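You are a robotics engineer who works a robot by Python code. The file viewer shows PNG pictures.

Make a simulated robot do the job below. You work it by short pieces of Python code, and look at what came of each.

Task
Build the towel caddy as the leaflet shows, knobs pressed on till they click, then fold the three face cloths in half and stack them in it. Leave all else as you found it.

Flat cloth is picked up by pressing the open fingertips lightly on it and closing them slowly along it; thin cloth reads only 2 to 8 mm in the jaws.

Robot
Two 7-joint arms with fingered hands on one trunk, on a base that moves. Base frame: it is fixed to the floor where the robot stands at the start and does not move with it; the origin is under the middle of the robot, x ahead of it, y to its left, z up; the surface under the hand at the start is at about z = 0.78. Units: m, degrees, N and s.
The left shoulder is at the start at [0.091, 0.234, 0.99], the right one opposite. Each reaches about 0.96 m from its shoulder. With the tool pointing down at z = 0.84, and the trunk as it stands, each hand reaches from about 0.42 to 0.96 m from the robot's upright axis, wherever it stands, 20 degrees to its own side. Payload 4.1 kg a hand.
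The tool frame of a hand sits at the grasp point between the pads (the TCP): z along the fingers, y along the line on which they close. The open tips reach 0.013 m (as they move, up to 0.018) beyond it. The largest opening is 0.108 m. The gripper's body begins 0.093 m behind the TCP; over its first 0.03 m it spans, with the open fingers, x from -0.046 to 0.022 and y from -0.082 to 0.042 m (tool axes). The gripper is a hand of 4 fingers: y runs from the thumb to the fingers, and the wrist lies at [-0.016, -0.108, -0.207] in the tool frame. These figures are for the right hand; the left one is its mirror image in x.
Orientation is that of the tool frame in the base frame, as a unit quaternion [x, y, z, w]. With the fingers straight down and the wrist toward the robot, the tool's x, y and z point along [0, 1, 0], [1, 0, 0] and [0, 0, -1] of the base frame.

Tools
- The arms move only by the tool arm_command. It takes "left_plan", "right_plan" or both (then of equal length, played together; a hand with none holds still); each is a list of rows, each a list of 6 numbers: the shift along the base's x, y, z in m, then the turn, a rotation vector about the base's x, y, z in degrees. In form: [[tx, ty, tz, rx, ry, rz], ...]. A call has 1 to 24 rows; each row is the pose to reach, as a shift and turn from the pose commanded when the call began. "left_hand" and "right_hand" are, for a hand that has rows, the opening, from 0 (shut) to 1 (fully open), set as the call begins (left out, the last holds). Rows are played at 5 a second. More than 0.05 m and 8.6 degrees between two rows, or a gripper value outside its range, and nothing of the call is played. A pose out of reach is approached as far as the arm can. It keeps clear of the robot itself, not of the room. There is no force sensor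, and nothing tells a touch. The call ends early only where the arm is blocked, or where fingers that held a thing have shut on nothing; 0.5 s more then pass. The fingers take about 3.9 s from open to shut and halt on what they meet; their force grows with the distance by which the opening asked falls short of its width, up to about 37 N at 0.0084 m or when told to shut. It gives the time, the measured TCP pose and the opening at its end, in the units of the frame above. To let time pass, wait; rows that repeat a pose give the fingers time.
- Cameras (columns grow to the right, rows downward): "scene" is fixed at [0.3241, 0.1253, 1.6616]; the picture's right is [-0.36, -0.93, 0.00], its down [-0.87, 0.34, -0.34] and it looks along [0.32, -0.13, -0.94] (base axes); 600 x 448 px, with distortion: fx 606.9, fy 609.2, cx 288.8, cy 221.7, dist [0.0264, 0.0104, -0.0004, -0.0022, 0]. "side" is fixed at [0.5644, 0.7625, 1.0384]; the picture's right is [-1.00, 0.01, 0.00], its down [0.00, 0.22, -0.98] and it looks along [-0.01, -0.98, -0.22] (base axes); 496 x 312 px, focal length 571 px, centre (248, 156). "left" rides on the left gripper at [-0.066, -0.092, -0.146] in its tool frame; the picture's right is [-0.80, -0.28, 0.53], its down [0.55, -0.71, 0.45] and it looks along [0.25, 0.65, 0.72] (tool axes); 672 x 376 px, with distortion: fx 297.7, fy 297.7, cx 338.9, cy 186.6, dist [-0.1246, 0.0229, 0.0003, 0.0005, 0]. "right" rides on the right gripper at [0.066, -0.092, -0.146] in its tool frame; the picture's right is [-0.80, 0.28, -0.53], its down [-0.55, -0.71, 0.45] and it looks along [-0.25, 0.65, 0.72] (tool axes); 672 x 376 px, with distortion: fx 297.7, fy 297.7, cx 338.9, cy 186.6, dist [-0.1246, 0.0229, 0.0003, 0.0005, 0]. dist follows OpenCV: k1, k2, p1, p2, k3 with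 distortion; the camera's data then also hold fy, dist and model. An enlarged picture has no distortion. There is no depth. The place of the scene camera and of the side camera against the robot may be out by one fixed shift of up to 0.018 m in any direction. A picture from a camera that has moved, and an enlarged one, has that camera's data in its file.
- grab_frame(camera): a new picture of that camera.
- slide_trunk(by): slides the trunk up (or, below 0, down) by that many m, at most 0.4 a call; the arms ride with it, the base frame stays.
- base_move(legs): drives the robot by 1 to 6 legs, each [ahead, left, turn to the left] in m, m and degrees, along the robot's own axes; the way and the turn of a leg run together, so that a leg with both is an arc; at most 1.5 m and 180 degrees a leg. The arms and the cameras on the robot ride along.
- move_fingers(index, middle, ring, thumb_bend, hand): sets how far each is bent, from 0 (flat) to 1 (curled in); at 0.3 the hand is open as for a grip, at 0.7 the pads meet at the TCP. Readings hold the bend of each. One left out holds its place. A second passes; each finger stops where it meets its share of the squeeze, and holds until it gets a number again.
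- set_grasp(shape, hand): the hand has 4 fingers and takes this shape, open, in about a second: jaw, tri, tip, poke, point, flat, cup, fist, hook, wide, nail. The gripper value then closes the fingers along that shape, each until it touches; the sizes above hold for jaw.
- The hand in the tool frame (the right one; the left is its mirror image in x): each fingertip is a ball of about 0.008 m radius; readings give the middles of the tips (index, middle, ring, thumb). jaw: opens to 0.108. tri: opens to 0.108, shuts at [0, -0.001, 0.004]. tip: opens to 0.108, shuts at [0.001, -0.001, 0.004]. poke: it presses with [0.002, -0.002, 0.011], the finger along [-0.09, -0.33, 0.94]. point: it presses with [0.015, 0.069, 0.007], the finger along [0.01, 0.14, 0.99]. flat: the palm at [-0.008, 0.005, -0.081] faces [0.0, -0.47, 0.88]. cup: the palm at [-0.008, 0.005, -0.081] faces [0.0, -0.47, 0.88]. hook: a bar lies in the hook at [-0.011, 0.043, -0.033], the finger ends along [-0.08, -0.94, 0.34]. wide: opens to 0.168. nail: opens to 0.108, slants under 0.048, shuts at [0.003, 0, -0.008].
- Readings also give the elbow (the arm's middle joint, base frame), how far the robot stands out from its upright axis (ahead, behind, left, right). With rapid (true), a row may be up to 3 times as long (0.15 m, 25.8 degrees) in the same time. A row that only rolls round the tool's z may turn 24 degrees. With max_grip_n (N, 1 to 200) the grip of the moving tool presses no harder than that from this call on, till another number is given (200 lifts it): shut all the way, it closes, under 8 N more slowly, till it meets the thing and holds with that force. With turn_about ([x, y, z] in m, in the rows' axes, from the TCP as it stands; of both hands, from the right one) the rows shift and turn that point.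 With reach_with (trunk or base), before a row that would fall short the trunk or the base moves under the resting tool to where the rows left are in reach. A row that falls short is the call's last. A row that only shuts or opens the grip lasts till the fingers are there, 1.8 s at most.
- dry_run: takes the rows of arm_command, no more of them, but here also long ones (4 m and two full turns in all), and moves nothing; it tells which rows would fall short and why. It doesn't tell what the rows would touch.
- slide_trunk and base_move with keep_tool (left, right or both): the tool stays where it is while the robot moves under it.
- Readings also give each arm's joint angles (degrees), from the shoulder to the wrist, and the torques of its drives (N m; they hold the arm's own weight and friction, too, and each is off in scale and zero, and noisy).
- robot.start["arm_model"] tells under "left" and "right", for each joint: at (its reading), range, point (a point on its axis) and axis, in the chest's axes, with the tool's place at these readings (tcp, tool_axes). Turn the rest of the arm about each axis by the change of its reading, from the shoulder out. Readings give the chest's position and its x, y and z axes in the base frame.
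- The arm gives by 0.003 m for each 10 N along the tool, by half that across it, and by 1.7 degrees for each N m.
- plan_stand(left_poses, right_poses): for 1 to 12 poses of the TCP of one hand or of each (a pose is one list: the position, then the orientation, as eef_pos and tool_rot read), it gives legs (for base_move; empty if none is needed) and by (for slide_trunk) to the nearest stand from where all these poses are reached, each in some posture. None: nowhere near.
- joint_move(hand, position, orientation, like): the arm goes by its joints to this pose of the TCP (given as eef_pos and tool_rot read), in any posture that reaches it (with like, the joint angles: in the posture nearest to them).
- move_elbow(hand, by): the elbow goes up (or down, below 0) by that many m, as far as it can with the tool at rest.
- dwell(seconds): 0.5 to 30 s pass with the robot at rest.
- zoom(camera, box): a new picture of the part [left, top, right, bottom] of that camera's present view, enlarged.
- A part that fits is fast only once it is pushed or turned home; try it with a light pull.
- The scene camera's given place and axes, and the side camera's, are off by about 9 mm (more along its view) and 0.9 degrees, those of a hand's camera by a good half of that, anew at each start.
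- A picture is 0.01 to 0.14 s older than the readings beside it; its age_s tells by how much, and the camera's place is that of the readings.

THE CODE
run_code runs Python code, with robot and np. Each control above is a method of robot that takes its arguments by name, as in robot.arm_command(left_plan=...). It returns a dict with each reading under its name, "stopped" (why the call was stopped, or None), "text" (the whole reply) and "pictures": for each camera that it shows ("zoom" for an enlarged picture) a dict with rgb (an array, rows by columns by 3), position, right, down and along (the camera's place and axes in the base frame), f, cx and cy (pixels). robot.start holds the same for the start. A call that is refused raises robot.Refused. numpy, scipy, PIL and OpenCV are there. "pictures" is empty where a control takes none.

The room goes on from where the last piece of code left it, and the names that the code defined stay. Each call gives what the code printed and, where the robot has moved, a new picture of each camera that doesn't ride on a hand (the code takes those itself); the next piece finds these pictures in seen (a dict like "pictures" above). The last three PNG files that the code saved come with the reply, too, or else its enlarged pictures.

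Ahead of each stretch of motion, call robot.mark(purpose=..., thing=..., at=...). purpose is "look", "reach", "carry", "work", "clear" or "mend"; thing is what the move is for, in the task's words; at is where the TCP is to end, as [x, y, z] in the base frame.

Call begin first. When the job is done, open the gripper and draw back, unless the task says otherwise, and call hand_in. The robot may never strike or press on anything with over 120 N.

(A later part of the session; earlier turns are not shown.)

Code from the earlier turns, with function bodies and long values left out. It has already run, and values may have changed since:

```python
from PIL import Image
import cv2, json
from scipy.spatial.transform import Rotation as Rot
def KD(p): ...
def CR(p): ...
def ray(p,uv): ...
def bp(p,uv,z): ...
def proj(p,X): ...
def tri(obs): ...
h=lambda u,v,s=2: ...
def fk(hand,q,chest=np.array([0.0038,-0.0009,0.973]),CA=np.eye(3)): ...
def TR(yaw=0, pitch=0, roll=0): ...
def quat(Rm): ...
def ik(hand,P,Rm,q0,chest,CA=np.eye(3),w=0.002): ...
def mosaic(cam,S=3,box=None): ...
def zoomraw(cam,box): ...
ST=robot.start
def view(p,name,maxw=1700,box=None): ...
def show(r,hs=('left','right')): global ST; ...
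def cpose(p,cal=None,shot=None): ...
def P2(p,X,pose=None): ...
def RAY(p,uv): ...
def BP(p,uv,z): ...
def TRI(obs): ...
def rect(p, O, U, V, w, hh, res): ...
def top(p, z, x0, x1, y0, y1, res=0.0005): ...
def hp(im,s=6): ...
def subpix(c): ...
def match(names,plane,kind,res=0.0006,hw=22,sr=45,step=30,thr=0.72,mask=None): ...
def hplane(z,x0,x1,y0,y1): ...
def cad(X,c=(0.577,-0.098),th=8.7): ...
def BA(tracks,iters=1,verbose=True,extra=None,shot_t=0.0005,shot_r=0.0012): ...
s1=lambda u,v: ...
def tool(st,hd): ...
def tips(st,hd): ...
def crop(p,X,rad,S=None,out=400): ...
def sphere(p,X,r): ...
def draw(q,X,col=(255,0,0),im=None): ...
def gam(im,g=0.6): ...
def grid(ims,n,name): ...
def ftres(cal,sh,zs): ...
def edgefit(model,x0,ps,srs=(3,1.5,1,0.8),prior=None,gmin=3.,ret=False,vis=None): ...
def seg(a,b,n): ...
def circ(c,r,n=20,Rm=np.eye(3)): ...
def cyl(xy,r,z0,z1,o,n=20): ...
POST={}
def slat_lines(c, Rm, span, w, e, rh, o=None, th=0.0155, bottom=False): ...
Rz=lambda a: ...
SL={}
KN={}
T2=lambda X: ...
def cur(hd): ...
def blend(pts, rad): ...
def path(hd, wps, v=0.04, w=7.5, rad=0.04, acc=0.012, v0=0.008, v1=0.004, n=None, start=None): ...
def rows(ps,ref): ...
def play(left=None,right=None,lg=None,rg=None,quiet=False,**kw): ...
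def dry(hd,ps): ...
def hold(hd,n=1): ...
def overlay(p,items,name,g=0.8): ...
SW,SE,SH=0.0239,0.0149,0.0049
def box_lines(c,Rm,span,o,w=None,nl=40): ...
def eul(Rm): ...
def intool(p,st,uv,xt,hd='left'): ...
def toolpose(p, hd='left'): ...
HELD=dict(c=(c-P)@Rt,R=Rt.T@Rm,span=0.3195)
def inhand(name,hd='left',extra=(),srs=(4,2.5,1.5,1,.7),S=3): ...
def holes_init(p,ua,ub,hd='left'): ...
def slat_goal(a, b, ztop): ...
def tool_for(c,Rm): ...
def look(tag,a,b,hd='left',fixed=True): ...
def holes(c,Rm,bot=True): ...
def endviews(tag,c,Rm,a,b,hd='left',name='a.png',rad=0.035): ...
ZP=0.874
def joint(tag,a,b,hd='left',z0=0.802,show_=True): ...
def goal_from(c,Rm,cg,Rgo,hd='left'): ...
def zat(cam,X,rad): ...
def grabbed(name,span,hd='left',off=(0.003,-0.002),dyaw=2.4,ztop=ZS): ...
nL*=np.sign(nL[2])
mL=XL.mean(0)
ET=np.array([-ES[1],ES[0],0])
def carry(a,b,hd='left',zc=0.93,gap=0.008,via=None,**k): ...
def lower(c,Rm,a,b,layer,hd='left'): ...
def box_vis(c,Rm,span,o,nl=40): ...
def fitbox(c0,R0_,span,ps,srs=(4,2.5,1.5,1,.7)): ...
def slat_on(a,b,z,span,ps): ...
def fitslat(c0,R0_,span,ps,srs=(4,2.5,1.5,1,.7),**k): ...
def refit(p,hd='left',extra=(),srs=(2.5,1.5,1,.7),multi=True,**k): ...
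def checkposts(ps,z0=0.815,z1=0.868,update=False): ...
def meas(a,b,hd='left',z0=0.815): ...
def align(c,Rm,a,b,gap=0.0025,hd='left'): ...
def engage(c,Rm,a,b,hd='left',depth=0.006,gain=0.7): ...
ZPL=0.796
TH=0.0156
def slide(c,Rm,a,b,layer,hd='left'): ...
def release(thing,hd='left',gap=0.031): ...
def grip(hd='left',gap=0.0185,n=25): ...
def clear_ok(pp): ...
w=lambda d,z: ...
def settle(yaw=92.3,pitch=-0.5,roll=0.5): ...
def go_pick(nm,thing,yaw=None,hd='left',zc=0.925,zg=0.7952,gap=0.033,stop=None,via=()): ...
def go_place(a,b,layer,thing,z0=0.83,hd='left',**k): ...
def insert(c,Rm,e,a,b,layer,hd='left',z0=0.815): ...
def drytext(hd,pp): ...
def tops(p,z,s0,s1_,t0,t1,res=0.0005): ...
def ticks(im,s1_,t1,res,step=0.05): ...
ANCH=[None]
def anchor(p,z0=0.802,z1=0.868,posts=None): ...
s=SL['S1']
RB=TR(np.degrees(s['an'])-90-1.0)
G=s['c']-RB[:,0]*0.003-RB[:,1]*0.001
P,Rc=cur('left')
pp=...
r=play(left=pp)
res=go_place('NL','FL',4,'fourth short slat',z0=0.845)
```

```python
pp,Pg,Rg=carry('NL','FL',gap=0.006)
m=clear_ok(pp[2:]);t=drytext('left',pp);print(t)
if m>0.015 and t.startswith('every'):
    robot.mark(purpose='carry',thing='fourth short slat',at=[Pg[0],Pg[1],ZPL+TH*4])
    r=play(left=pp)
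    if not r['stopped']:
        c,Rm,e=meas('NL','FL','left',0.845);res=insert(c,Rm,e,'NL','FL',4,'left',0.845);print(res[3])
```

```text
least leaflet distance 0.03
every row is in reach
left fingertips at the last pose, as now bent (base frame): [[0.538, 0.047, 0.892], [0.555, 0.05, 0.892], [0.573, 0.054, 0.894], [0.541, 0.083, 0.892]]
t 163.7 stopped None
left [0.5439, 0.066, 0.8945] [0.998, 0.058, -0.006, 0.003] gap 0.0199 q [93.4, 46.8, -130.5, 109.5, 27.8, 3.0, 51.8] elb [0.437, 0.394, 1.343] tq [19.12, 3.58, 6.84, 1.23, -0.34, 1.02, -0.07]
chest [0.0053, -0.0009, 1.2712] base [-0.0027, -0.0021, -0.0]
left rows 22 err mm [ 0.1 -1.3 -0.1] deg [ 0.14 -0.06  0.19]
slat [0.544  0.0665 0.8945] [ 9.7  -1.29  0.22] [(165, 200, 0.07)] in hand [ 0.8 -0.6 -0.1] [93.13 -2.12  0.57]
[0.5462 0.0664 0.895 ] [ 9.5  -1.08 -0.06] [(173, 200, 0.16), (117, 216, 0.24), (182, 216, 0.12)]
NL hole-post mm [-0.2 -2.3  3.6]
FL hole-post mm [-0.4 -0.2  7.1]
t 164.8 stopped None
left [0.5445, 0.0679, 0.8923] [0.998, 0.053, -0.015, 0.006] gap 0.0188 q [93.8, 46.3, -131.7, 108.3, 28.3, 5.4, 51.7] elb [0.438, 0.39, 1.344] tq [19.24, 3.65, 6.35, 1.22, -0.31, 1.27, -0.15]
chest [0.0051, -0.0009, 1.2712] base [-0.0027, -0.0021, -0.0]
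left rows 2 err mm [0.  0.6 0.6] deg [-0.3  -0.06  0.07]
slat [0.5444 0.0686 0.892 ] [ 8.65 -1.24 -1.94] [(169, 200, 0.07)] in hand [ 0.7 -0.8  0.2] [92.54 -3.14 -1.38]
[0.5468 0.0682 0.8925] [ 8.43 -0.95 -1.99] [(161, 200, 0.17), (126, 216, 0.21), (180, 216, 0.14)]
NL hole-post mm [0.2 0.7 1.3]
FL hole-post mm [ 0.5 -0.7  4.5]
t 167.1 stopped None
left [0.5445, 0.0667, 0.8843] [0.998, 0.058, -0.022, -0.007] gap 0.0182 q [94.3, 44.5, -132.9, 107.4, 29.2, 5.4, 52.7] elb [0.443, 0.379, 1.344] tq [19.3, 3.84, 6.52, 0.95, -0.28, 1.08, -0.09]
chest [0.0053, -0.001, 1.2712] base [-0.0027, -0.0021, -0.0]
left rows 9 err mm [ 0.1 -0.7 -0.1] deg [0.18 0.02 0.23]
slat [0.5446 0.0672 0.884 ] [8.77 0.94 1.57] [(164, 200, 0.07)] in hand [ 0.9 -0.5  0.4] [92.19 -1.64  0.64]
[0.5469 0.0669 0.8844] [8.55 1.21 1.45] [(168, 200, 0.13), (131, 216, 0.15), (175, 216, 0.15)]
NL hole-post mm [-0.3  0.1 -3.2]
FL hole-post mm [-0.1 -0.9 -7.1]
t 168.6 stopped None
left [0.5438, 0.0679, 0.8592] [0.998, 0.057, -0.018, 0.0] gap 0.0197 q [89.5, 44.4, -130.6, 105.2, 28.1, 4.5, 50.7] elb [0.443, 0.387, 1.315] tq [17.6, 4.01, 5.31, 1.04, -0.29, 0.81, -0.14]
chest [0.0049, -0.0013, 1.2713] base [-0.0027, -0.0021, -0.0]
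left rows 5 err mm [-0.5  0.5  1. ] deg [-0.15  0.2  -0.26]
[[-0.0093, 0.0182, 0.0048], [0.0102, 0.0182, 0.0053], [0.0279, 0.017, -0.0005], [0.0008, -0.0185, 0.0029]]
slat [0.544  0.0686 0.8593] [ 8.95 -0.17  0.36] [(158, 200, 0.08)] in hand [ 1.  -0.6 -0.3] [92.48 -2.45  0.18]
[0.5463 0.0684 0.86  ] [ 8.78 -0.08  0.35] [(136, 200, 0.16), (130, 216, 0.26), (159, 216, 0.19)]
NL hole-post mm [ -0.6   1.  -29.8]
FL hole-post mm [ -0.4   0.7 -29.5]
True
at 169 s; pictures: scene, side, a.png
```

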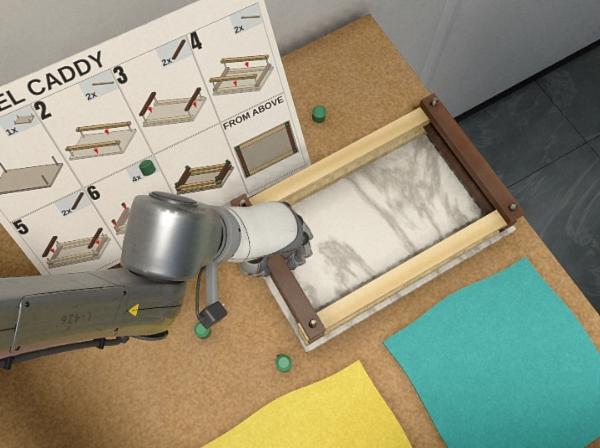

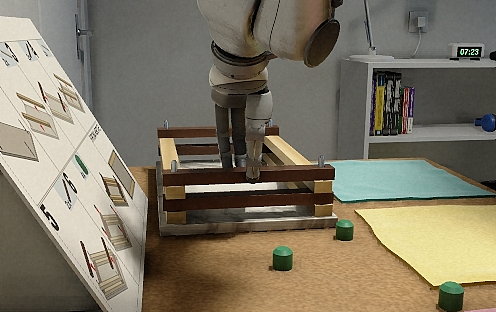

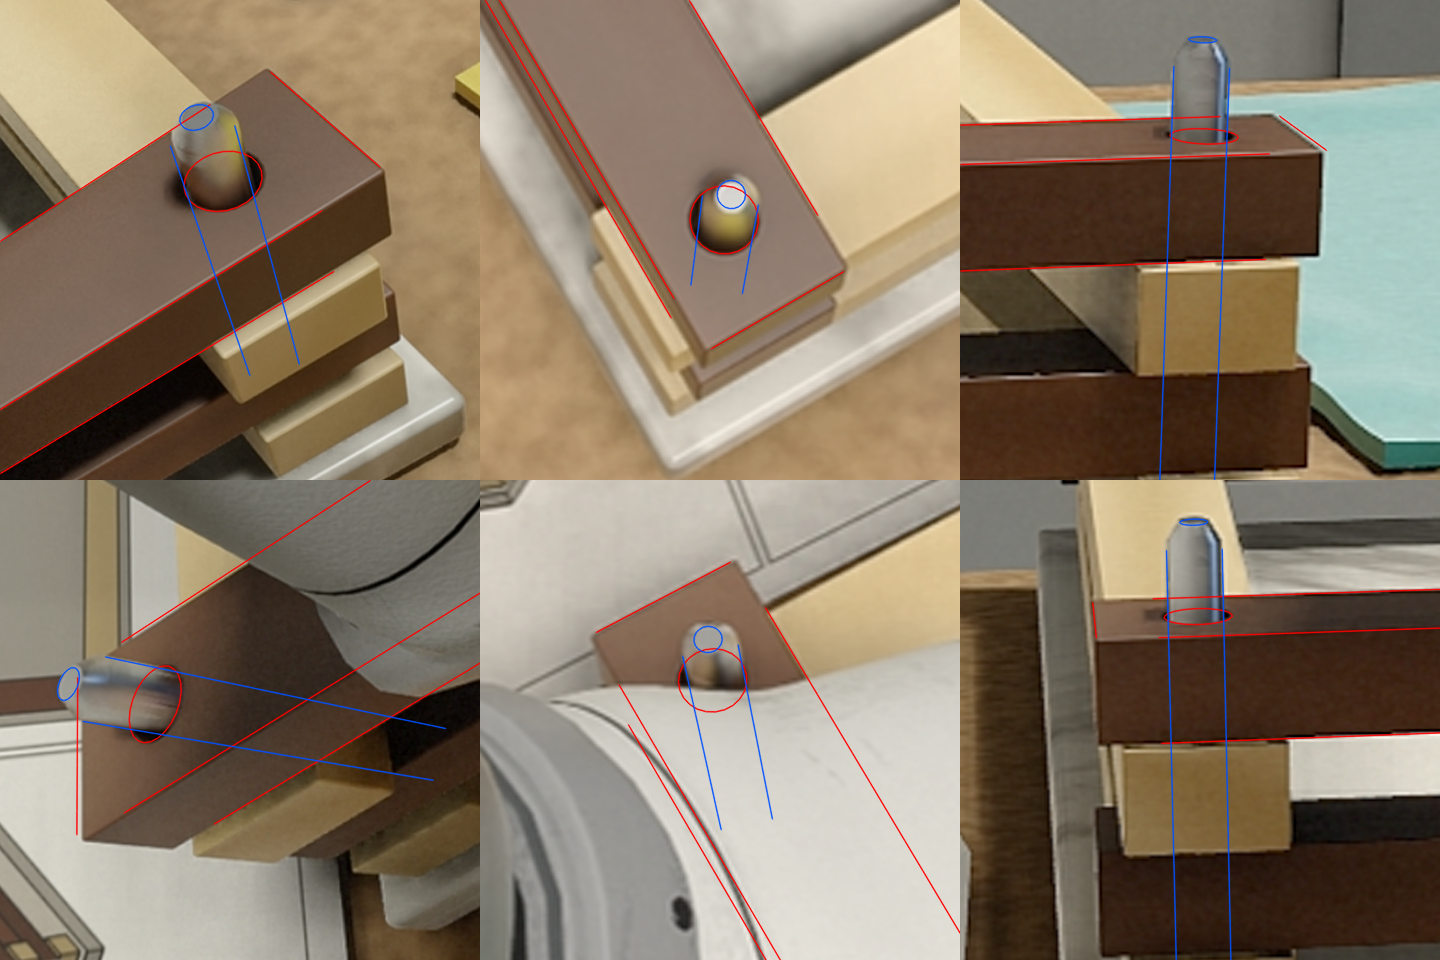

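```python
KR,KT,KH,KC=0.01095,0.0069,0.0218,0.0041
def knob_lines(b,ax,o):
    # b: middle of the underside, ax: axis upward
    d=b-o;a=np.cross(ax,d);a/=np.linalg.norm(a);f=np.cross(ax,a);f*=np.sign(f@(o-b));Rm=np.c_[a,f,ax]
    t=np.linspace(0.1,np.pi-0.1,22);arc=lambda h,r:b+ax*h+r*(np.outer(np.cos(t),a)+np.outer(np.sin(t),f))
    return [seg(b+s*KR*a,b+s*KR*a+ax*(KH-KC),14) for s in(-1,1)]+[circ(b+ax*KH,KT,24,Rm),circ(b+ax*(KH-KC),KR,32,Rm),arc(0,KR)]
def green(p,X,u):
    im=p['rgb'].astype(float)
    if '_m' not in p: p['_m']=cv2.dilate(((im[...,1]>1.22*im[...,0]+2)&(im[...,1]>1.08*im[...,2])).astype(np.uint8),np.ones((5,5),np.uint8))
    ui=np.clip(u.round().astype(int),0,[im.shape[1]-1,im.shape[0]-1]);return p['_m'][ui[:,1],ui[:,0]]>0
def fitknob(b0,ps,ax0=np.array([0,0,1.]),srs=(2.5,1.5,1,.7),tilt=10):
    axf=lambda x:(ax0+[x[3],x[4],0])/np.linalg.norm(ax0+[x[3],x[4],0])
    x,info=edgefit(lambda x,o:knob_lines(b0+x[:3],axf(x),o),np.zeros(5),ps,srs=srs,prior=lambda x:np.r_[x[:3]*80,x[3:]*tilt],gmin=1.2,vis=green)
    return b0+x[:3],axf(x),info
def knobviews(b,ax,ps,name='a.png',post=None,rad=0.03):
    ims=[]
    for p in ps:
        q=crop(p,b+ax*0.008,rad,out=520);q['rgb']=gam(q['rgb'],.7);o=cpose(q)[1];raw=q['rgb'].copy()
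        for l in knob_lines(b,ax,o): draw(q,l)
        if post:
            for l in cyl(POST[post],0.004,0.859,0.871,o)+[circ(np.r_[POST[post],ZP],0.002)]: draw(q,l,(0,80,255))
        ims.append(np.vstack([q['rgb'],raw]))
    Image.fromarray(np.hstack(ims)).save(name)
release('fourth short slat',gap=0.031)
ANCH[0]=None
RK=TR(5);G=np.r_[KN['K2'],0.7985]+RK@[-0.0005,-0.001,0];P,Rc=cur('left')
pp=path('left',[((P[0],P[1],0.91),None),((G[0],G[1],0.895),RK),((G[0],G[1],0.825),RK,0.02)],rad=0.03,v1=0.003,w=8)
t=drytext('left',pp);print(t,[(round(p_@ET,3),round(p_[2],3)) for p_,_ in pp])
if t.startswith('every'):
    robot.mark(purpose='reach',thing='first knob',at=G.tolist())
    r=play(left=pp,lg=0.033/0.108);print(r['left_fingertips'])
    b0=np.r_[KN['K2'],0.7808];ps=[zat(c_,b0+[0,0,.01],0.04) for c_ in('left','side','scene')]
    for sel in([0],[1,2]):
        b,ax,info=fitknob(b0,[ps[i] for i in sel]);print(b,ax,info)
    knobviews(b,ax,ps)
```

```text
every row is in reach
left fingertips at the last pose, as now bent (base frame): [[0.535, 0.186, 0.819], [0.533, 0.204, 0.82], [0.532, 0.223, 0.823], [0.487, 0.192, 0.821]] [(np.float64(-0.016), np.float64(0.872)), (np.float64(-0.012), np.float64(0.897)), (np.float64(-0.002), np.float64(0.906)), (np.float64(0.005), np.float64(0.907)), (np.float64(0.014), np.float64(0.906)), (np.float64(0.026), np.float64(0.905)), (np.float64(0.037), np.float64(0.904)), (np.float64(0.049), np.float64(0.902)), (np.float64(0.06), np.float64(0.901)), (np.float64(0.072), np.float64(0.9)), (np.float64(0.083), np.float64(0.898)), (np.float64(0.093), np.float64(0.896)), (np.float64(0.099), np.float64(0.893)), (np.float64(0.104), np.float64(0.89)), (np.float64(0.112), np.float64(0.872)), (np.float64(0.112), np.float64(0.853)), (np.float64(0.112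), np.float64(0.834)), (np.float64(0.112), np.float64(0.825))]
t 174.0 stopped None
left [0.511, 0.1939, 0.8243] [0.676, 0.737, 0.002, -0.003] gap 0.0313 q [57.1, 57.1, -105.1, 125.4, 7.5, -72.4, 115.1] elb [0.347, 0.501, 1.178] tq [14.77, 4.9, 6.67, 6.99, -1.42, 0.09, -0.12]
chest [0.0044, -0.0005, 1.2721] base [-0.0027, -0.0021, -0.0]
left rows 18 err mm [-0.5  1.1 -0.7] deg [ 0.4   0.1  -0.06]
[[-0.0089, 0.0247, 0.0062], [0.0088, 0.0239, 0.0052], [0.0271, 0.0245, 0.0016], [0.002, -0.024, 0.0036]]
[0.5112 0.1928 0.781 ] [0.0028 0.0035 1.    ] [(48, 106, 0.04)]
[0.5128 0.1954 0.7817] [-0.0035 -0.002   1.    ] [(64, 106, 0.07), (0, 106, None)]
at 174 s; pictures: scene, side, a.png
```

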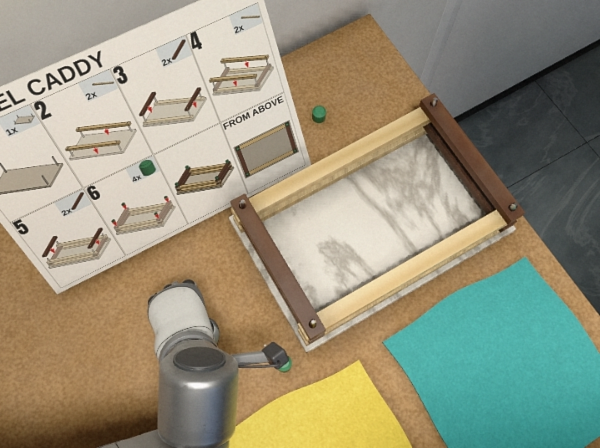

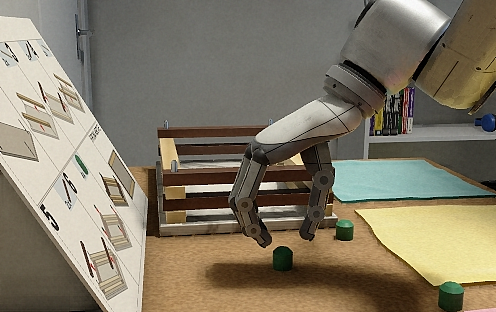

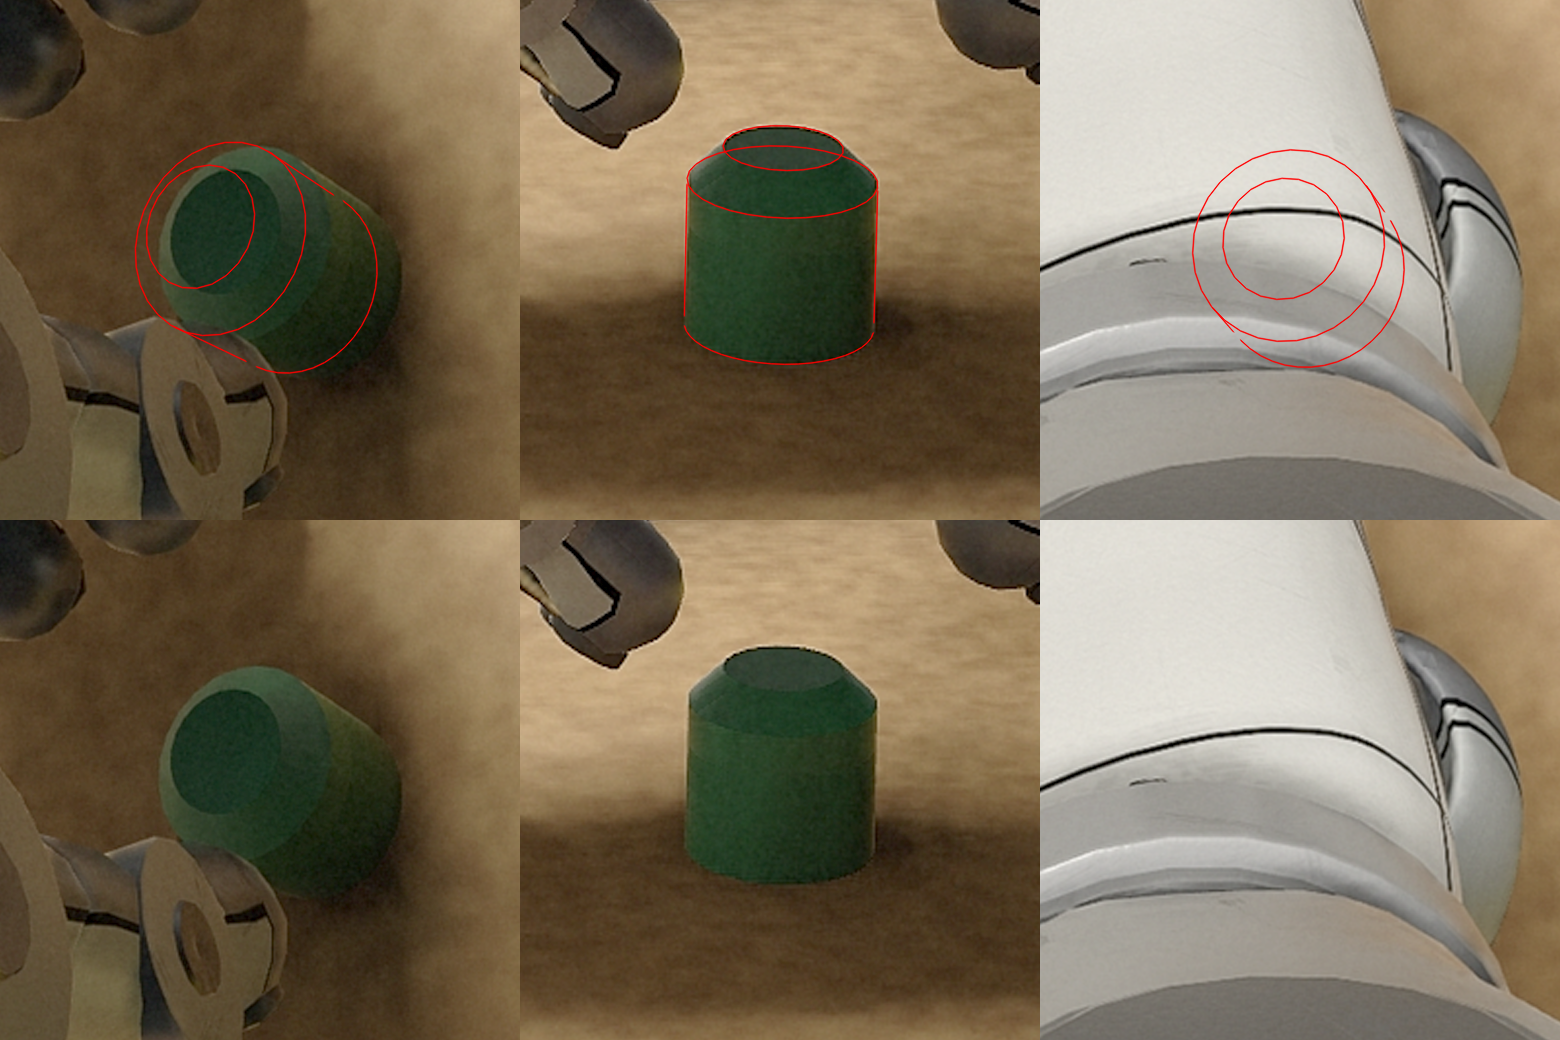

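```python
def knob_grasp(b,RK,hd='left'):
    sg=1 if hd=='left' else -1
    G=np.r_[b[:2],0.798]-RK@[0.0007*sg,0.001,0]
    play(**{hd:path(hd,[(G,RK,0.01)],v0=0.004,v1=0.002)})
    grip(hd,gap=0.0135,n=37)
def knob_inhand(hd='left',post=None,b0=None,ax0=np.array([0,0,1.]),fixed=('side','scene'),off=None):
    P,Rt=cur(hd)
    if b0 is None: b0=P+Rt@HK['b'];ax0=Rt@HK['ax']
    ph=zat(hd,b0+[0,0,.008],0.04);P,Rt=toolpose(ph,hd)
    b,ax,info=fitknob(b0,[ph],ax0);HK.update(b=(b-P)@Rt,ax=ax@Rt);print('hand cam',b,ax,info,'in hand',(HK['b']*1000).round(1))
    ps=[ph]+[zat(c_,b0+[0,0,.008],0.04) for c_ in fixed]
    if off is not None:
        ph['shot']=np.r_[0,0,0,-CR(ph)@off];b,ax,info=fitknob(b-off,ps,ax,srs=(1.5,1,.7));print('joint',b,ax,info)
    if post: print('knob-post mm',((b-np.r_[POST[post],ZP])*1000).round(1),'tilt deg',np.degrees(ax[:2]).round(1))
    knobviews(b,ax,ps,post=post);return b,ax
HK={}
knob_grasp(np.array([0.5112,0.1928]),RK)
b,ax=knob_inhand(b0=np.array([0.5112,0.1928,0.781]),off=np.array([-0.0013,-0.0006,0]))
```

```text
t 175.2 stopped None
left [0.5106, 0.1915, 0.7985] [0.675, 0.738, -0.001, 0.001] gap 0.0313 q [54.3, 55.3, -104.9, 121.7, 4.9, -70.7, 115.9] elb [0.343, 0.496, 1.159] tq [14.07, 5.11, 6.57, 7.09, -1.52, 0.2, -0.14]
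chest [0.0045, -0.0005, 1.2721] base [-0.0027, -0.0021, -0.0]
left rows 4 err mm [ 0.3 -0.5  0.5] deg [-0.16 -0.01  0.11]
gap 0.0164 [[-0.0089, 0.0139, 0.0033], [0.0098, 0.0163, 0.0042], [0.0266, 0.0096, -0.0006], [0.0005, -0.0147, 0.0022]] None
hand cam [0.5107 0.1926 0.7823] [0.0163 0.0162 0.9997] [(39, 106, 0.1)] in hand [ 0.8  0.2 16.1]
joint [0.5123 0.1935 0.7817] [0.0313 0.0134 0.9994] [(45, 106, 0.12), (57, 106, 0.08), (0, 106, None)]
at 177 s; pictures: scene, side, a.png
```

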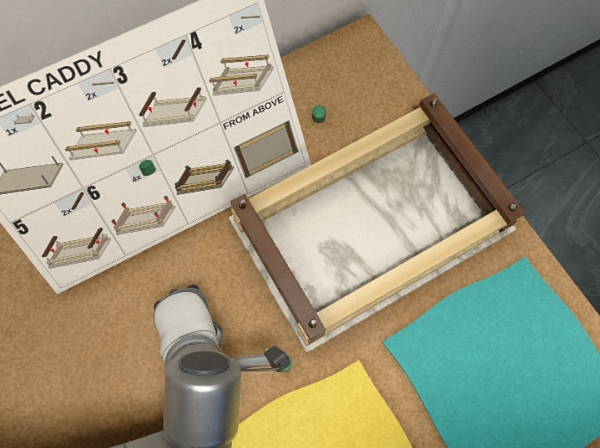

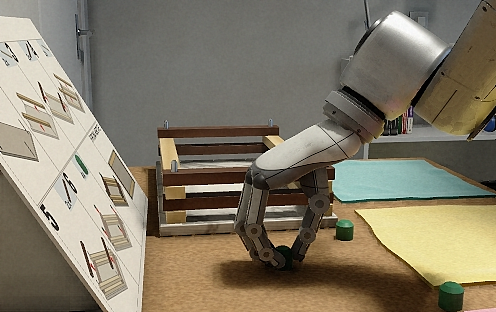

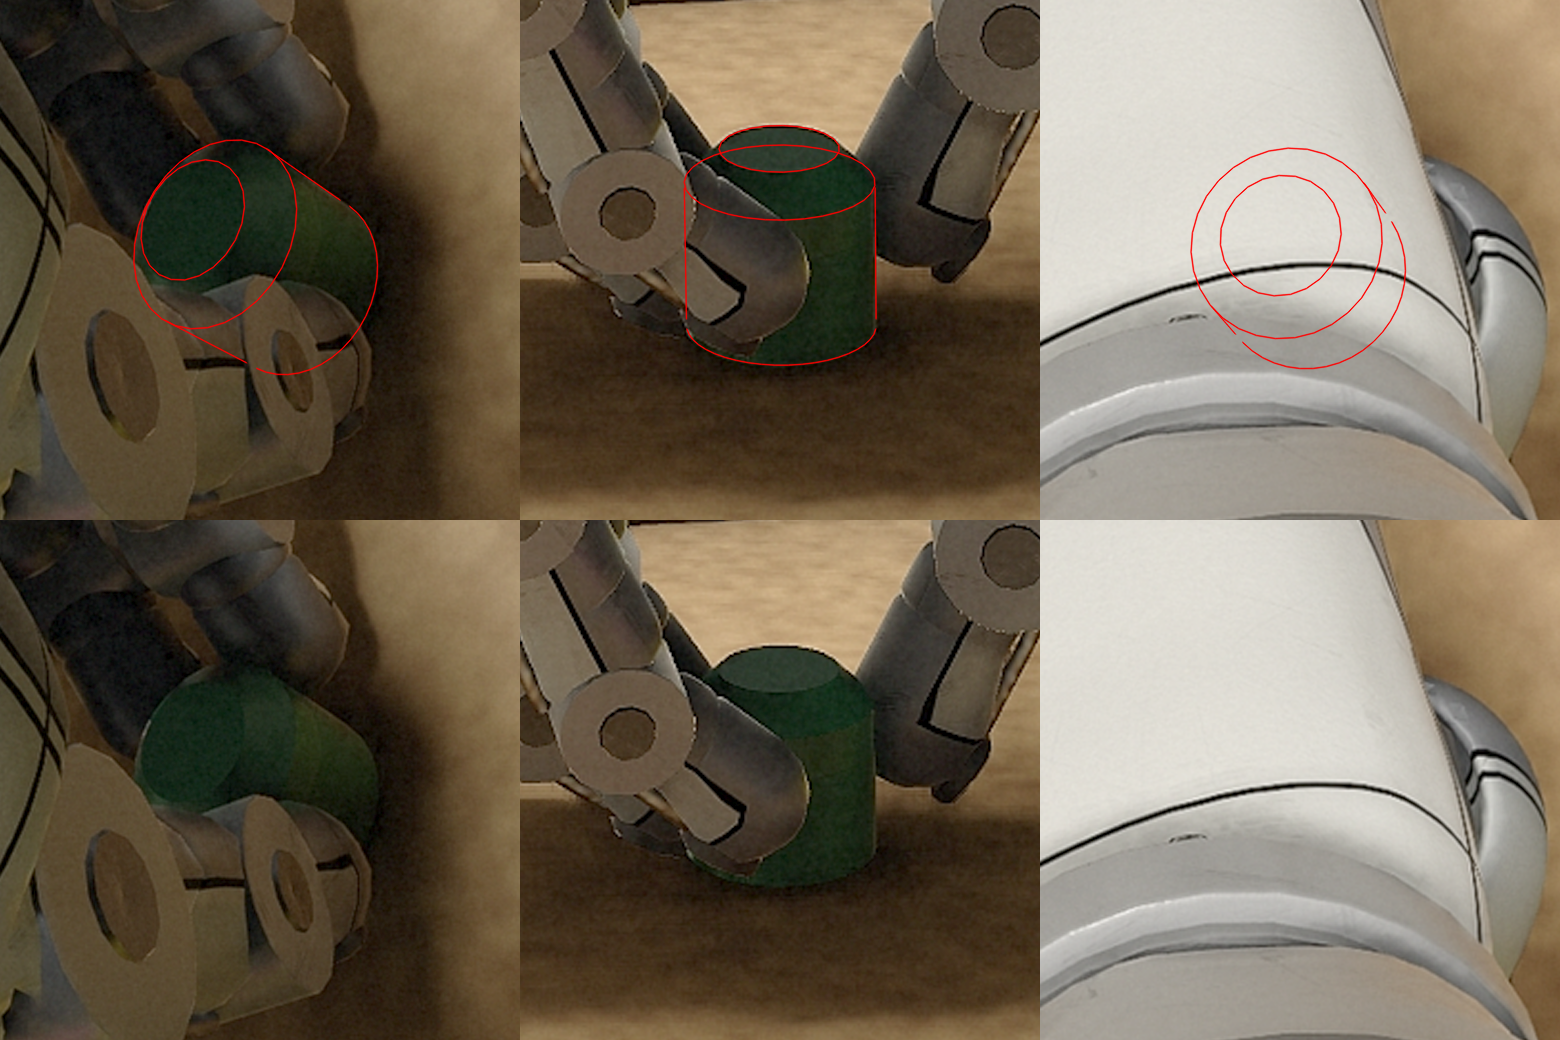

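```python
fx=[mosaic('scene',3),mosaic('side',3)];checkposts(fx,0.861,0.870)
TOP={}
for nm,(a,b_) in dict(L=('NL','FL'),R=('NR','FR')).items():
    c,Rm=slat_goal(a,b_,0.859);c,Rm,info,_=fitbox(c,Rm,0.1895,fx,srs=(2,1.5,1,.7));TOP[nm]=(c,Rm);print(nm,c,eul(Rm),info)
def hand_off(post,hd='left'):
    # shift of the hand camera's world against the fixed cameras', from the top slat's edges
    p=mosaic(hd,3);c,Rm=TOP[post[1]];o=cpose(p)[1];ol=(o-c)@Rm;sb=1 if ol[1]>0 else -1
    def md(x,o):
        Ls=slat_lines(c+x,Rm,0.1895,SW,SE,SH)[:4]+[seg(c+x+Rm@[-.11,sb*SW/2,-TH],c+x+Rm@[.11,sb*SW/2,-TH],30)]
        return Ls+cyl(POST[post]+x[:2],0.004,0.861+x[2],0.870+x[2],o,10)
    x,info=edgefit(md,np.zeros(3),[p],srs=(2.5,1.5,1,.7),prior=lambda x:x*[200,200,3000],gmin=2);print('offset',(x*1000).round(2),info);return x
def knob_goal(post,z,RK,off,hd='left'):
    ax=RK@HK['ax'];rv=np.cross(ax,[0,0,1.]);Rg=Rot.from_rotvec(rv*0.7).as_matrix()@RK
    return np.r_[POST[post],z]+off-Rg@HK['b'],Rg
Pg,Rg=knob_goal('FL',ZP+0.004,RK,np.array([-0.0004,-0.0005,0]));P,Rc=cur('left')
pp=path('left',[((P[0],P[1],0.915),None),((Pg[0],Pg[1],0.915),Rg),(Pg,Rg,0.012)],rad=[0.05,0.02],acc=0.009,v0=0.004,v1=0.002)
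robot.mark(purpose='carry',thing='first knob',at=[Pg[0],Pg[1],0.876])
r=play(left=pp);print(r['left_fingertips'])
off=hand_off('FL');b,ax=knob_inhand(post='FL',off=off)
```

```text
plate shift mm [ 0.22 -0.2 ] deg 0.028 [(128, 200, 0.16), (57, 200, 0.5)]
L [0.5463 0.0684 0.8601] [ 8.76 -0.04  0.21] [(175, 216, 0.16), (109, 216, 0.21)]
R [ 0.5959 -0.2479  0.8593] [ 8.66 -0.08 -0.01] [(198, 216, 0.09), (130, 216, 0.26)]
t 179.6 stopped None
left [0.6396, 0.0798, 0.8938] [0.676, 0.737, 0.009, 0.003] gap 0.0169 q [71.6, 41.7, -97.4, 110.0, 29.2, -72.6, 108.1] elb [0.432, 0.394, 1.213] tq [18.76, 3.96, 8.25, 4.07, -1.63, 0.16, -0.02]
chest [0.0052, -0.0011, 1.2733] base [-0.0027, -0.0021, -0.0]
left rows 12 err mm [-0.  -0.9 -0.3] deg [ 0.   -0.27 -0.06]
[[-0.0089, 0.0139, 0.0033], [0.0098, 0.0163, 0.0042], [0.0264, 0.0092, 0.0009], [0.0001, -0.017, 0.0034]]
offset [-0.87 -0.54 -0.01] [(54, 146, 0.09)]
hand cam [0.6392 0.0806 0.8773] [-0.0067  0.0233  0.9997] [(50, 106, 0.07)] in hand [ 0.7 -0.6 16.5]
joint [0.6407 0.0816 0.8762] [-0.0051  0.0289  0.9996] [(54, 106, 0.08), (64, 106, 0.14), (0, 106, None)]
knob-post mm [ 0.4 -0.6  2.2] tilt deg [-0.3  1.7]
at 180 s; pictures: scene, side, a.png
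```

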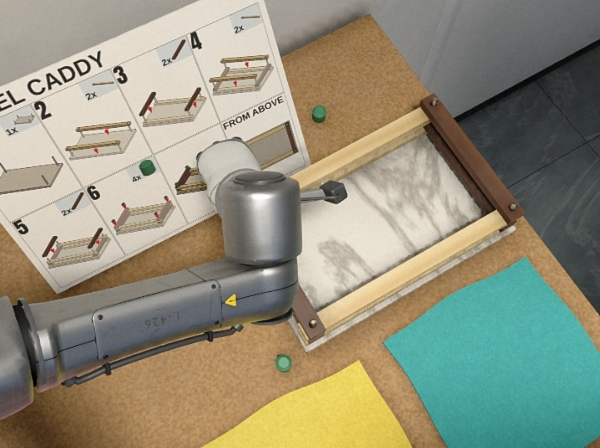

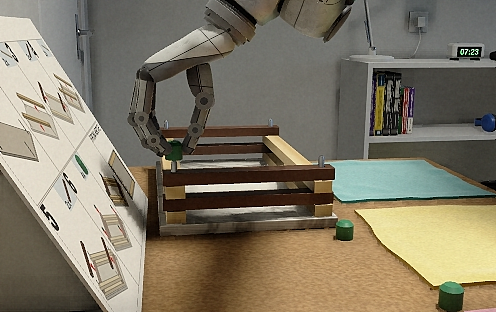

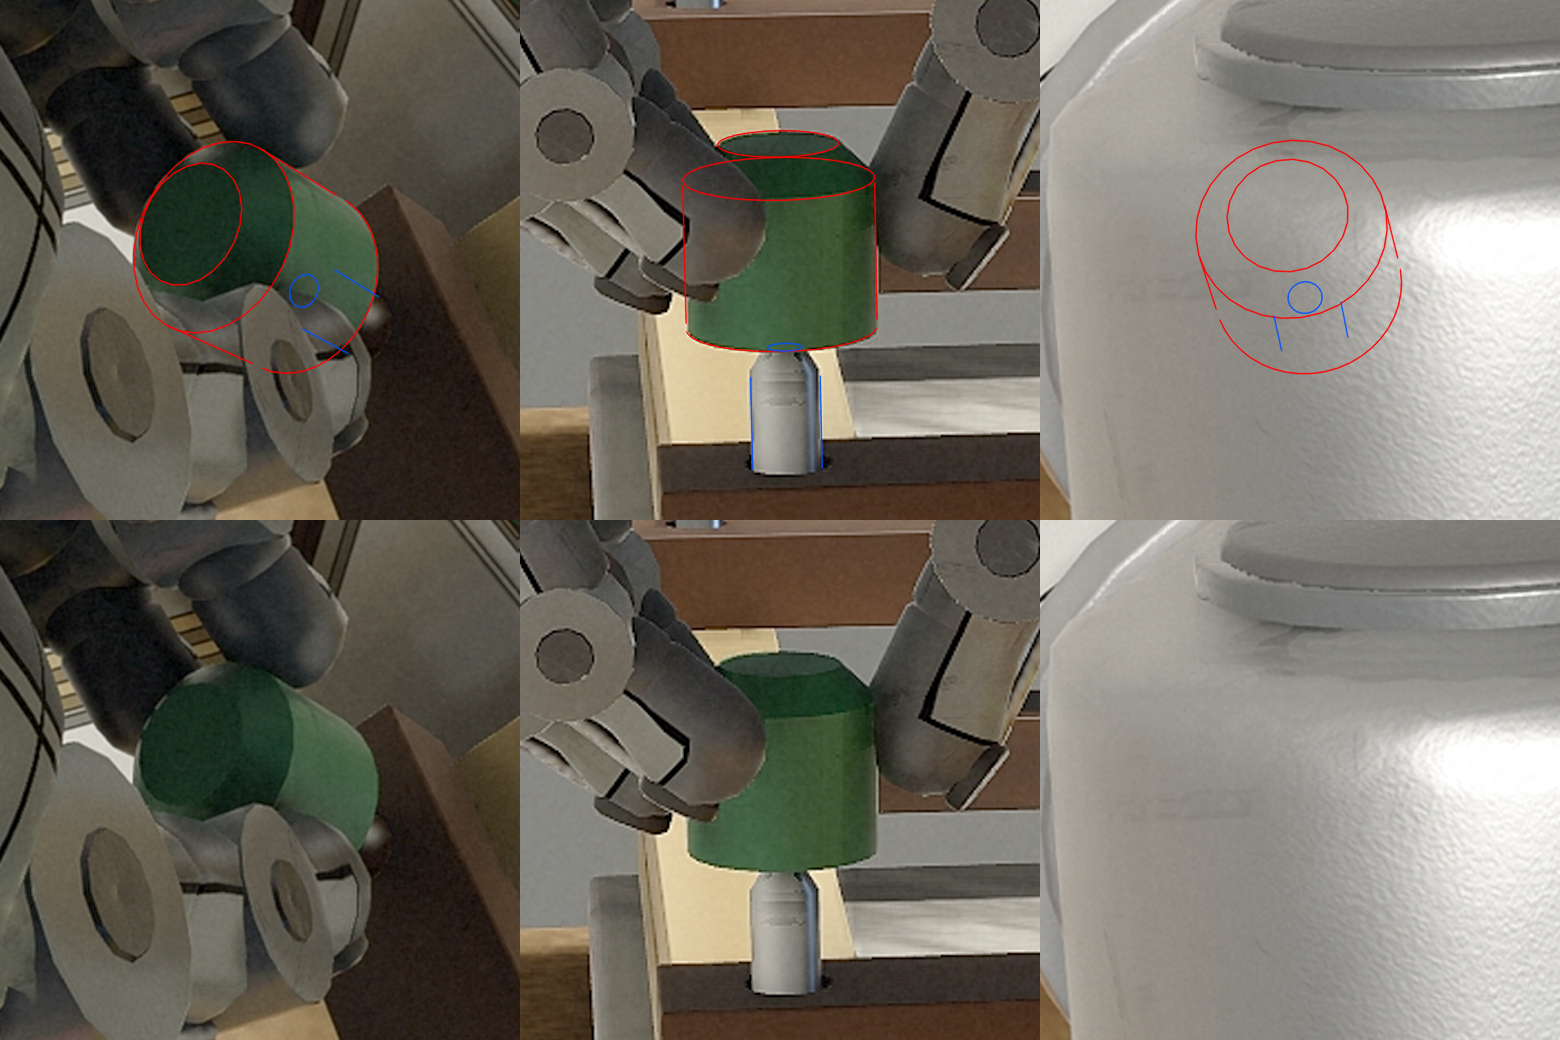

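```python
def knob_to(b,ax,post,z,hd='left',v=0.003,g=0.7,xy=1.0):
    P,Rc=cur(hd);dR=Rot.from_rotvec(np.cross(ax,[0,0,1.])*g).as_matrix()
    bg=np.r_[b[:2]+(POST[post]-b[:2])*xy,z];Pg=bg+dR@(P-b);Rg=dR@Rc
    P1=Pg.copy();P1[2]=P[2]-0.001
    return play(**{hd:path(hd,[(P1,Rg,0.002),(Pg,Rg,v)],rad=0.0005,v0=0.002,v1=0.002,v=0.02)})
robot.mark(purpose='work',thing='first knob, pressed on',at=[Pg[0],Pg[1],0.876])
r=knob_to(b,ax,'FL',ZP-0.008);print(r['left_fingertips'])
b,ax=knob_inhand(post='FL',off=off)
```

```text
t 181.1 stopped None
left [0.6395, 0.08, 0.884] [0.675, 0.737, 0.013, -0.007] gap 0.0154 q [71.1, 40.7, -97.8, 108.8, 29.4, -72.8, 107.5] elb [0.433, 0.389, 1.208] tq [19.06, 3.74, 8.1, 3.96, -1.51, 0.12, -0.06]
chest [0.0053, -0.0012, 1.2733] base [-0.0027, -0.0021, -0.0]
left rows 5 err mm [ 0.2 -0.1  0.4] deg [-0.04  0.33  0.1 ]
[[-0.0089, 0.0131, 0.0039], [0.0098, 0.0163, 0.0042], [0.0264, 0.0092, 0.0009], [0.0001, -0.017, 0.0034]]
hand cam [0.639  0.0816 0.8672] [ 0.0073 -0.006   1.    ] [(53, 106, 0.05)] in hand [ 0.9 -0.6 16.8]
joint [0.6402 0.0824 0.8665] [ 0.0171 -0.0029  0.9999] [(55, 106, 0.06), (60, 106, 0.09), (0, 106, None)]
knob-post mm [-0.2  0.2 -7.5] tilt deg [ 1.  -0.2]
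at 181 s; pictures: scene, side, a.png
```

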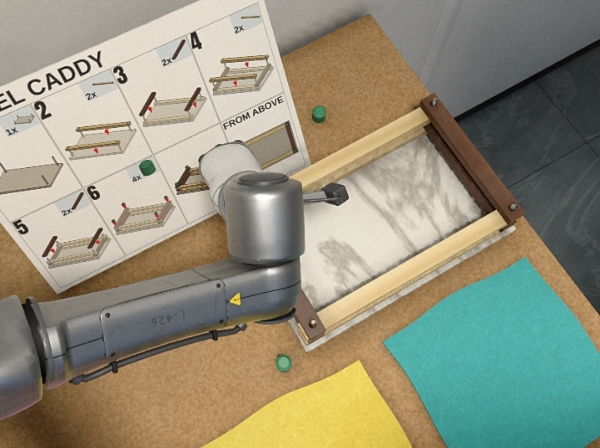

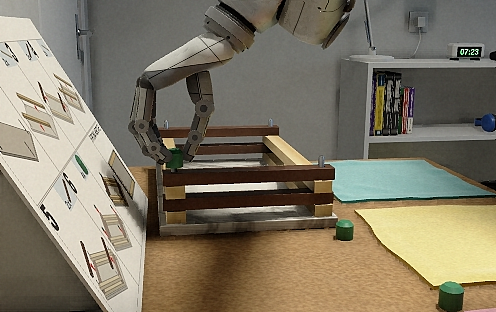

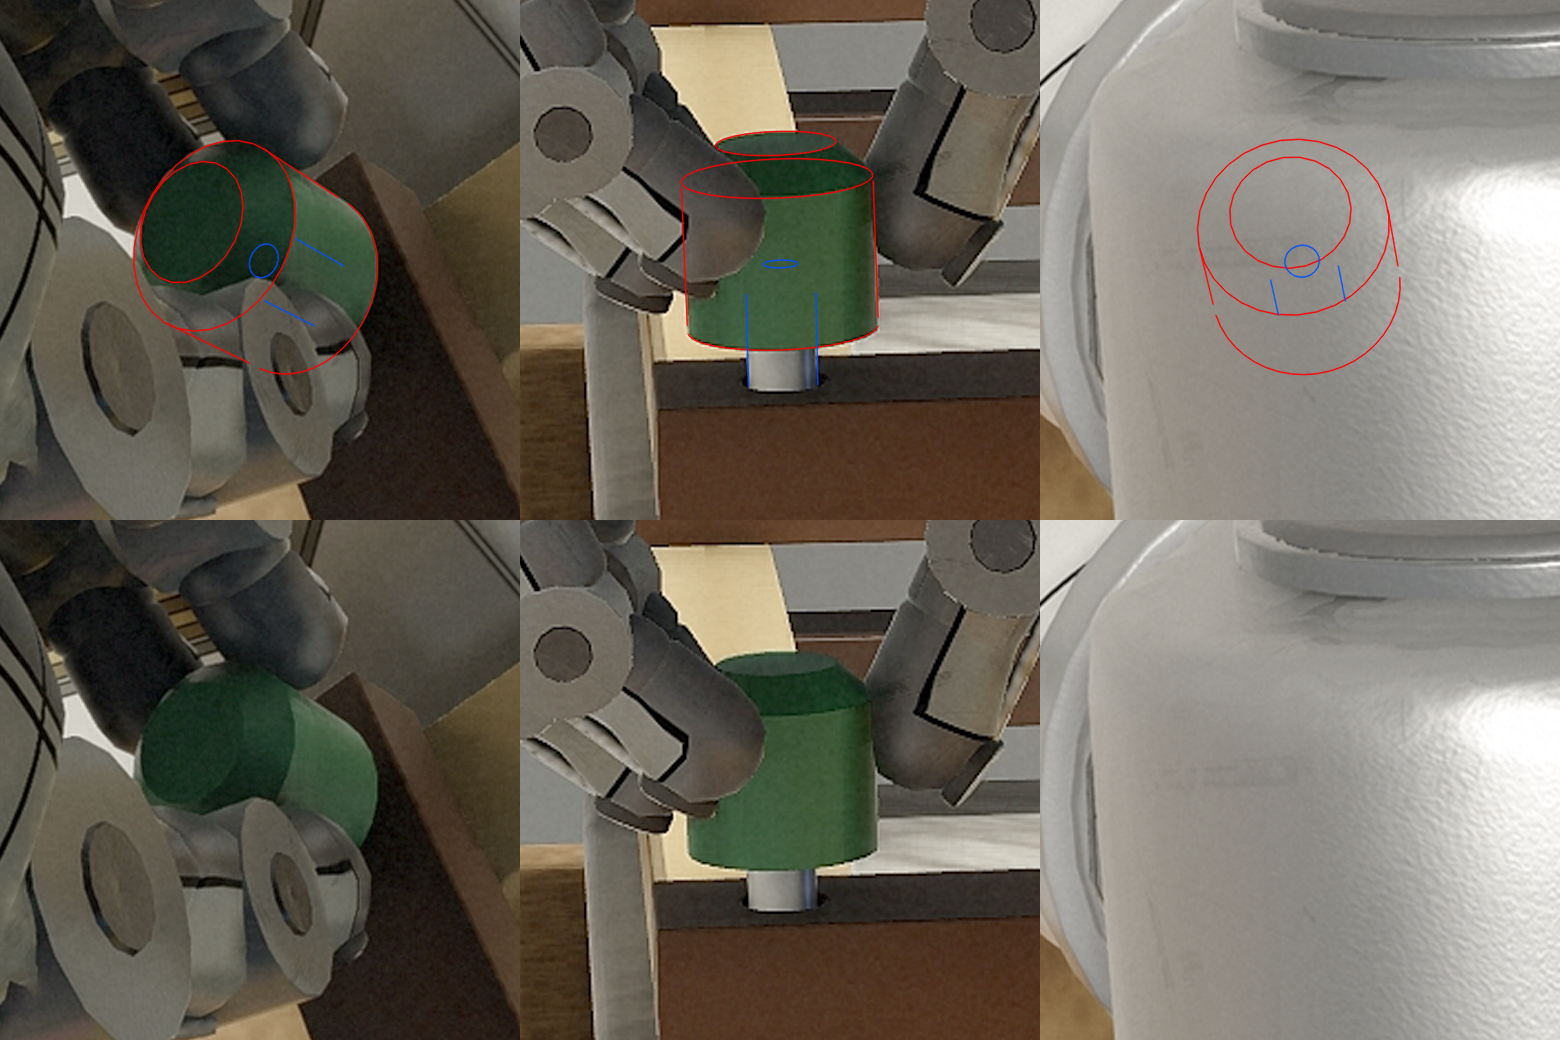

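```python
def force(hd,r0,r1):
    q=np.array(r1[hd+'_joint angles']);ch=np.array(r1['chest position']);J=np.zeros((3,7))
    for i in range(7):
        d=np.zeros(7);d[i]=0.1;J[:,i]=(fk(hd,q+d,ch)[0]-fk(hd,q-d,ch)[0])/np.radians(0.2)
    dt=np.array(r1[hd+'_joint torques'])-np.array(r0[hd+'_joint torques'])
    return -np.linalg.lstsq(J.T,dt,rcond=None)[0]
PUSH=dict(z=None)
def push(dz,hd='left',v=0.003,first=False):
    if first: PUSH.update(z=cur(hd)[0][2],r0=ST)
    P,Rc=cur(hd);PUSH['z']+=dz
    r=play(**{hd:path(hd,[(P+[0,0,dz],None,v)],v0=0.002,v1=0.002)},quiet=True)
    print('stopped',r['stopped'],'cmd z',round(PUSH['z'],4),'z',r[hd+'_eef_pos'][2],'give mm',round((r[hd+'_eef_pos'][2]-PUSH['z'])*1000,1),'F',force(hd,PUSH['r0'],r).round(1),'gap',r[hd+'_finger_gap'],r[hd+'_fingertips']);return r
push(-0.010,first=True)
b,ax=knob_inhand(post='FL',off=off,b0=np.r_[b[:2],0.861]+off)
```

```text
stopped None cmd z 0.874 z 0.8778 give mm 3.8 F [-2.5  0.5  8.8] gap 0.0164 [[-0.0089, 0.0131, 0.0039], [0.0097, 0.0154, 0.0044], [0.0264, 0.0092, 0.0009], [-0.0004, -0.0145, 0.0026]]
hand cam [0.6395 0.0819 0.8631] [0.0032 0.0047 1.    ] [(59, 106, 0.08)] in hand [ 1.1  0.  14.6]
joint [0.6405 0.0825 0.863 ] [0.0032 0.0043 1.    ] [(59, 106, 0.09), (71, 106, 0.11), (0, 106, None)]
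knob-post mm [  0.2   0.3 -11. ] tilt deg [0.2 0.2]
at 182 s; pictures: scene, side, a.png
```

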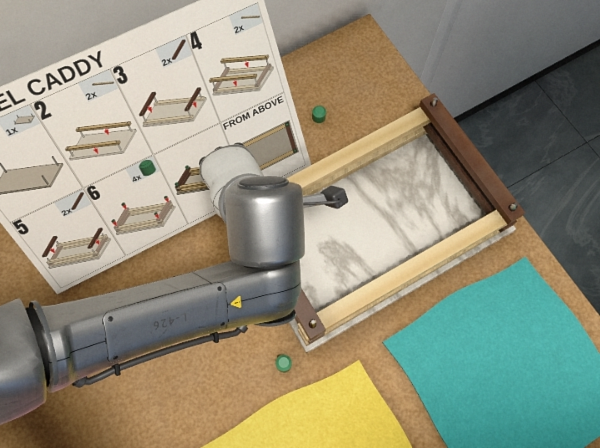

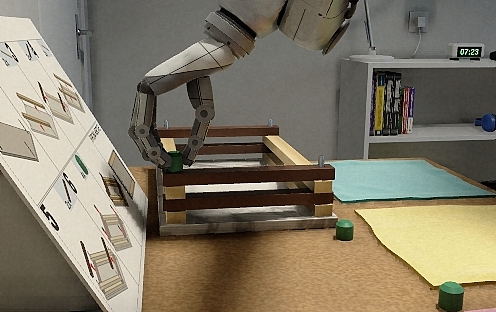

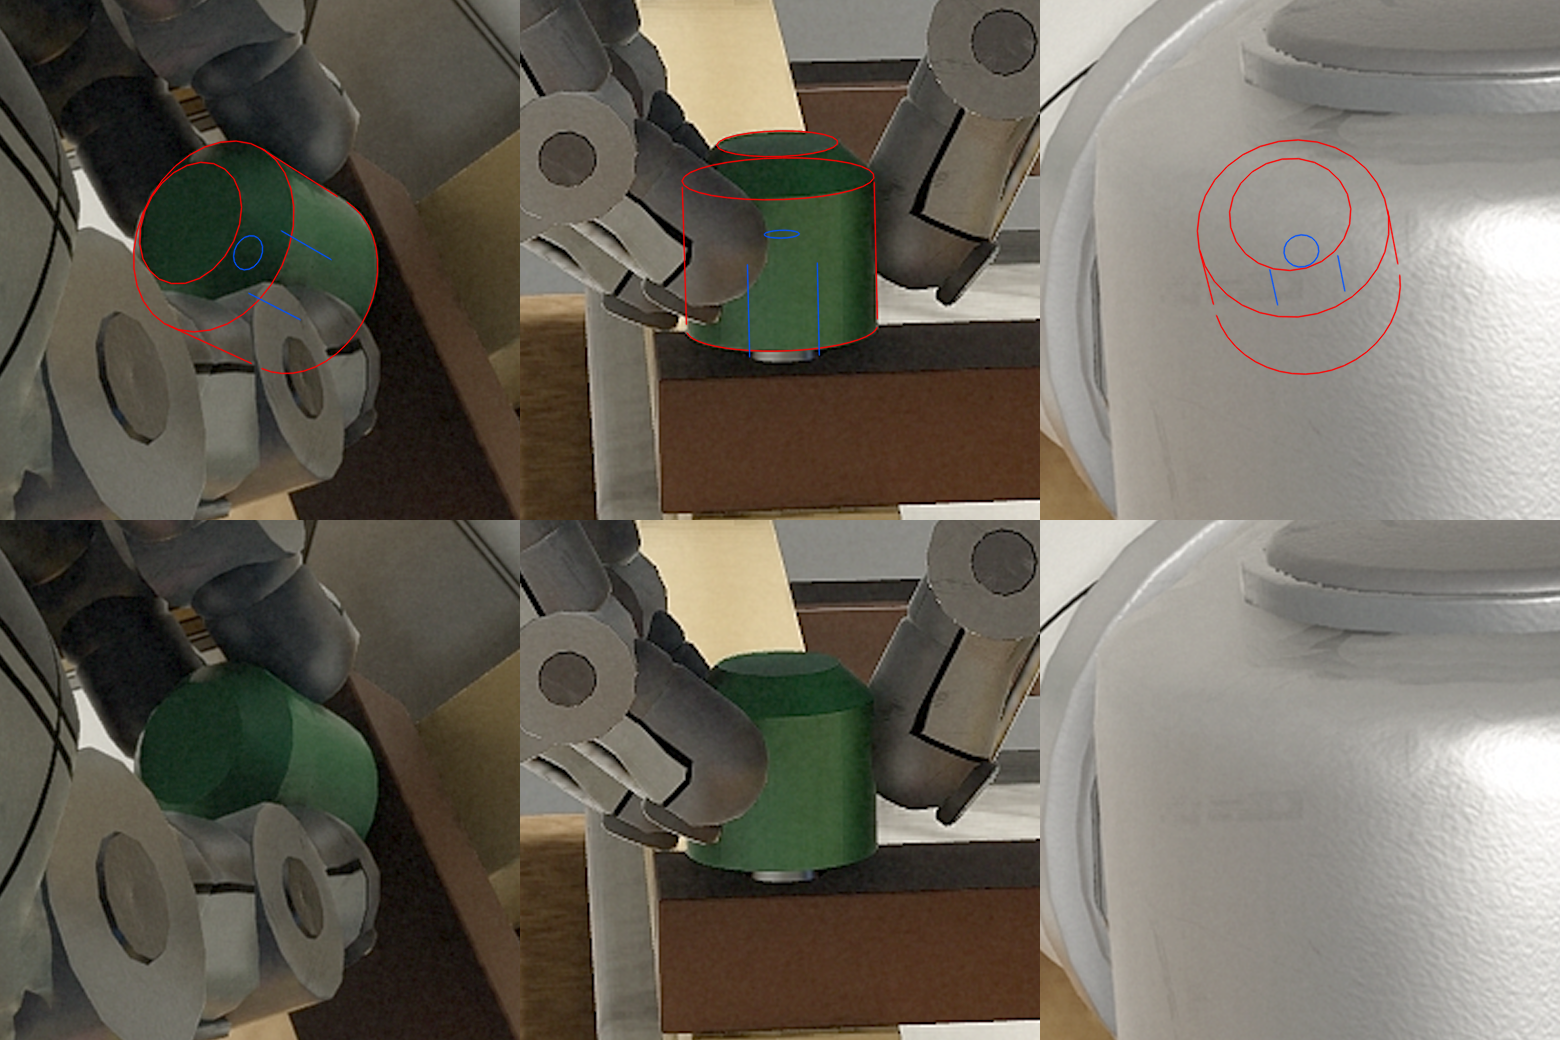

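```python
r=play(left=hold('left',1),lg=0,max_grip_n=200,quiet=True);print(r['left_finger_gap'],r['left_fingertips'],r['left_eef_pos'])
push(-0.006,v=0.004)
b,ax=knob_inhand(post='FL',off=off,b0=np.r_[b[:2],0.8615]+off)
```

```text
0.0126 [[-0.0089, 0.0107, 0.0038], [0.0085, 0.0153, 0.0044], [0.0264, 0.0092, 0.0009], [-0.0001, -0.0129, 0.0016]] [0.6389, 0.0797, 0.8769]
stopped None cmd z 0.868 z 0.8751 give mm 7.1 F [-7.5  1.8 15.6] gap 0.0121 [[-0.0088, 0.0106, 0.0033], [0.0105, 0.0146, 0.0028], [0.0264, 0.0092, 0.0009], [-0.0001, -0.0129, 0.0016]]
hand cam [0.6391 0.0813 0.8626] [ 0.0161 -0.0028  0.9999] [(44, 106, 0.08)] in hand [ 1.2  0.4 12.5]
joint [0.6404 0.0822 0.862 ] [ 0.016  -0.0032  0.9999] [(45, 106, 0.09), (61, 106, 0.1), (0, 106, None)]
knob-post mm [  0.1  -0.  -12. ] tilt deg [ 0.9 -0.2]
at 184 s; pictures: scene, side, a.png
```

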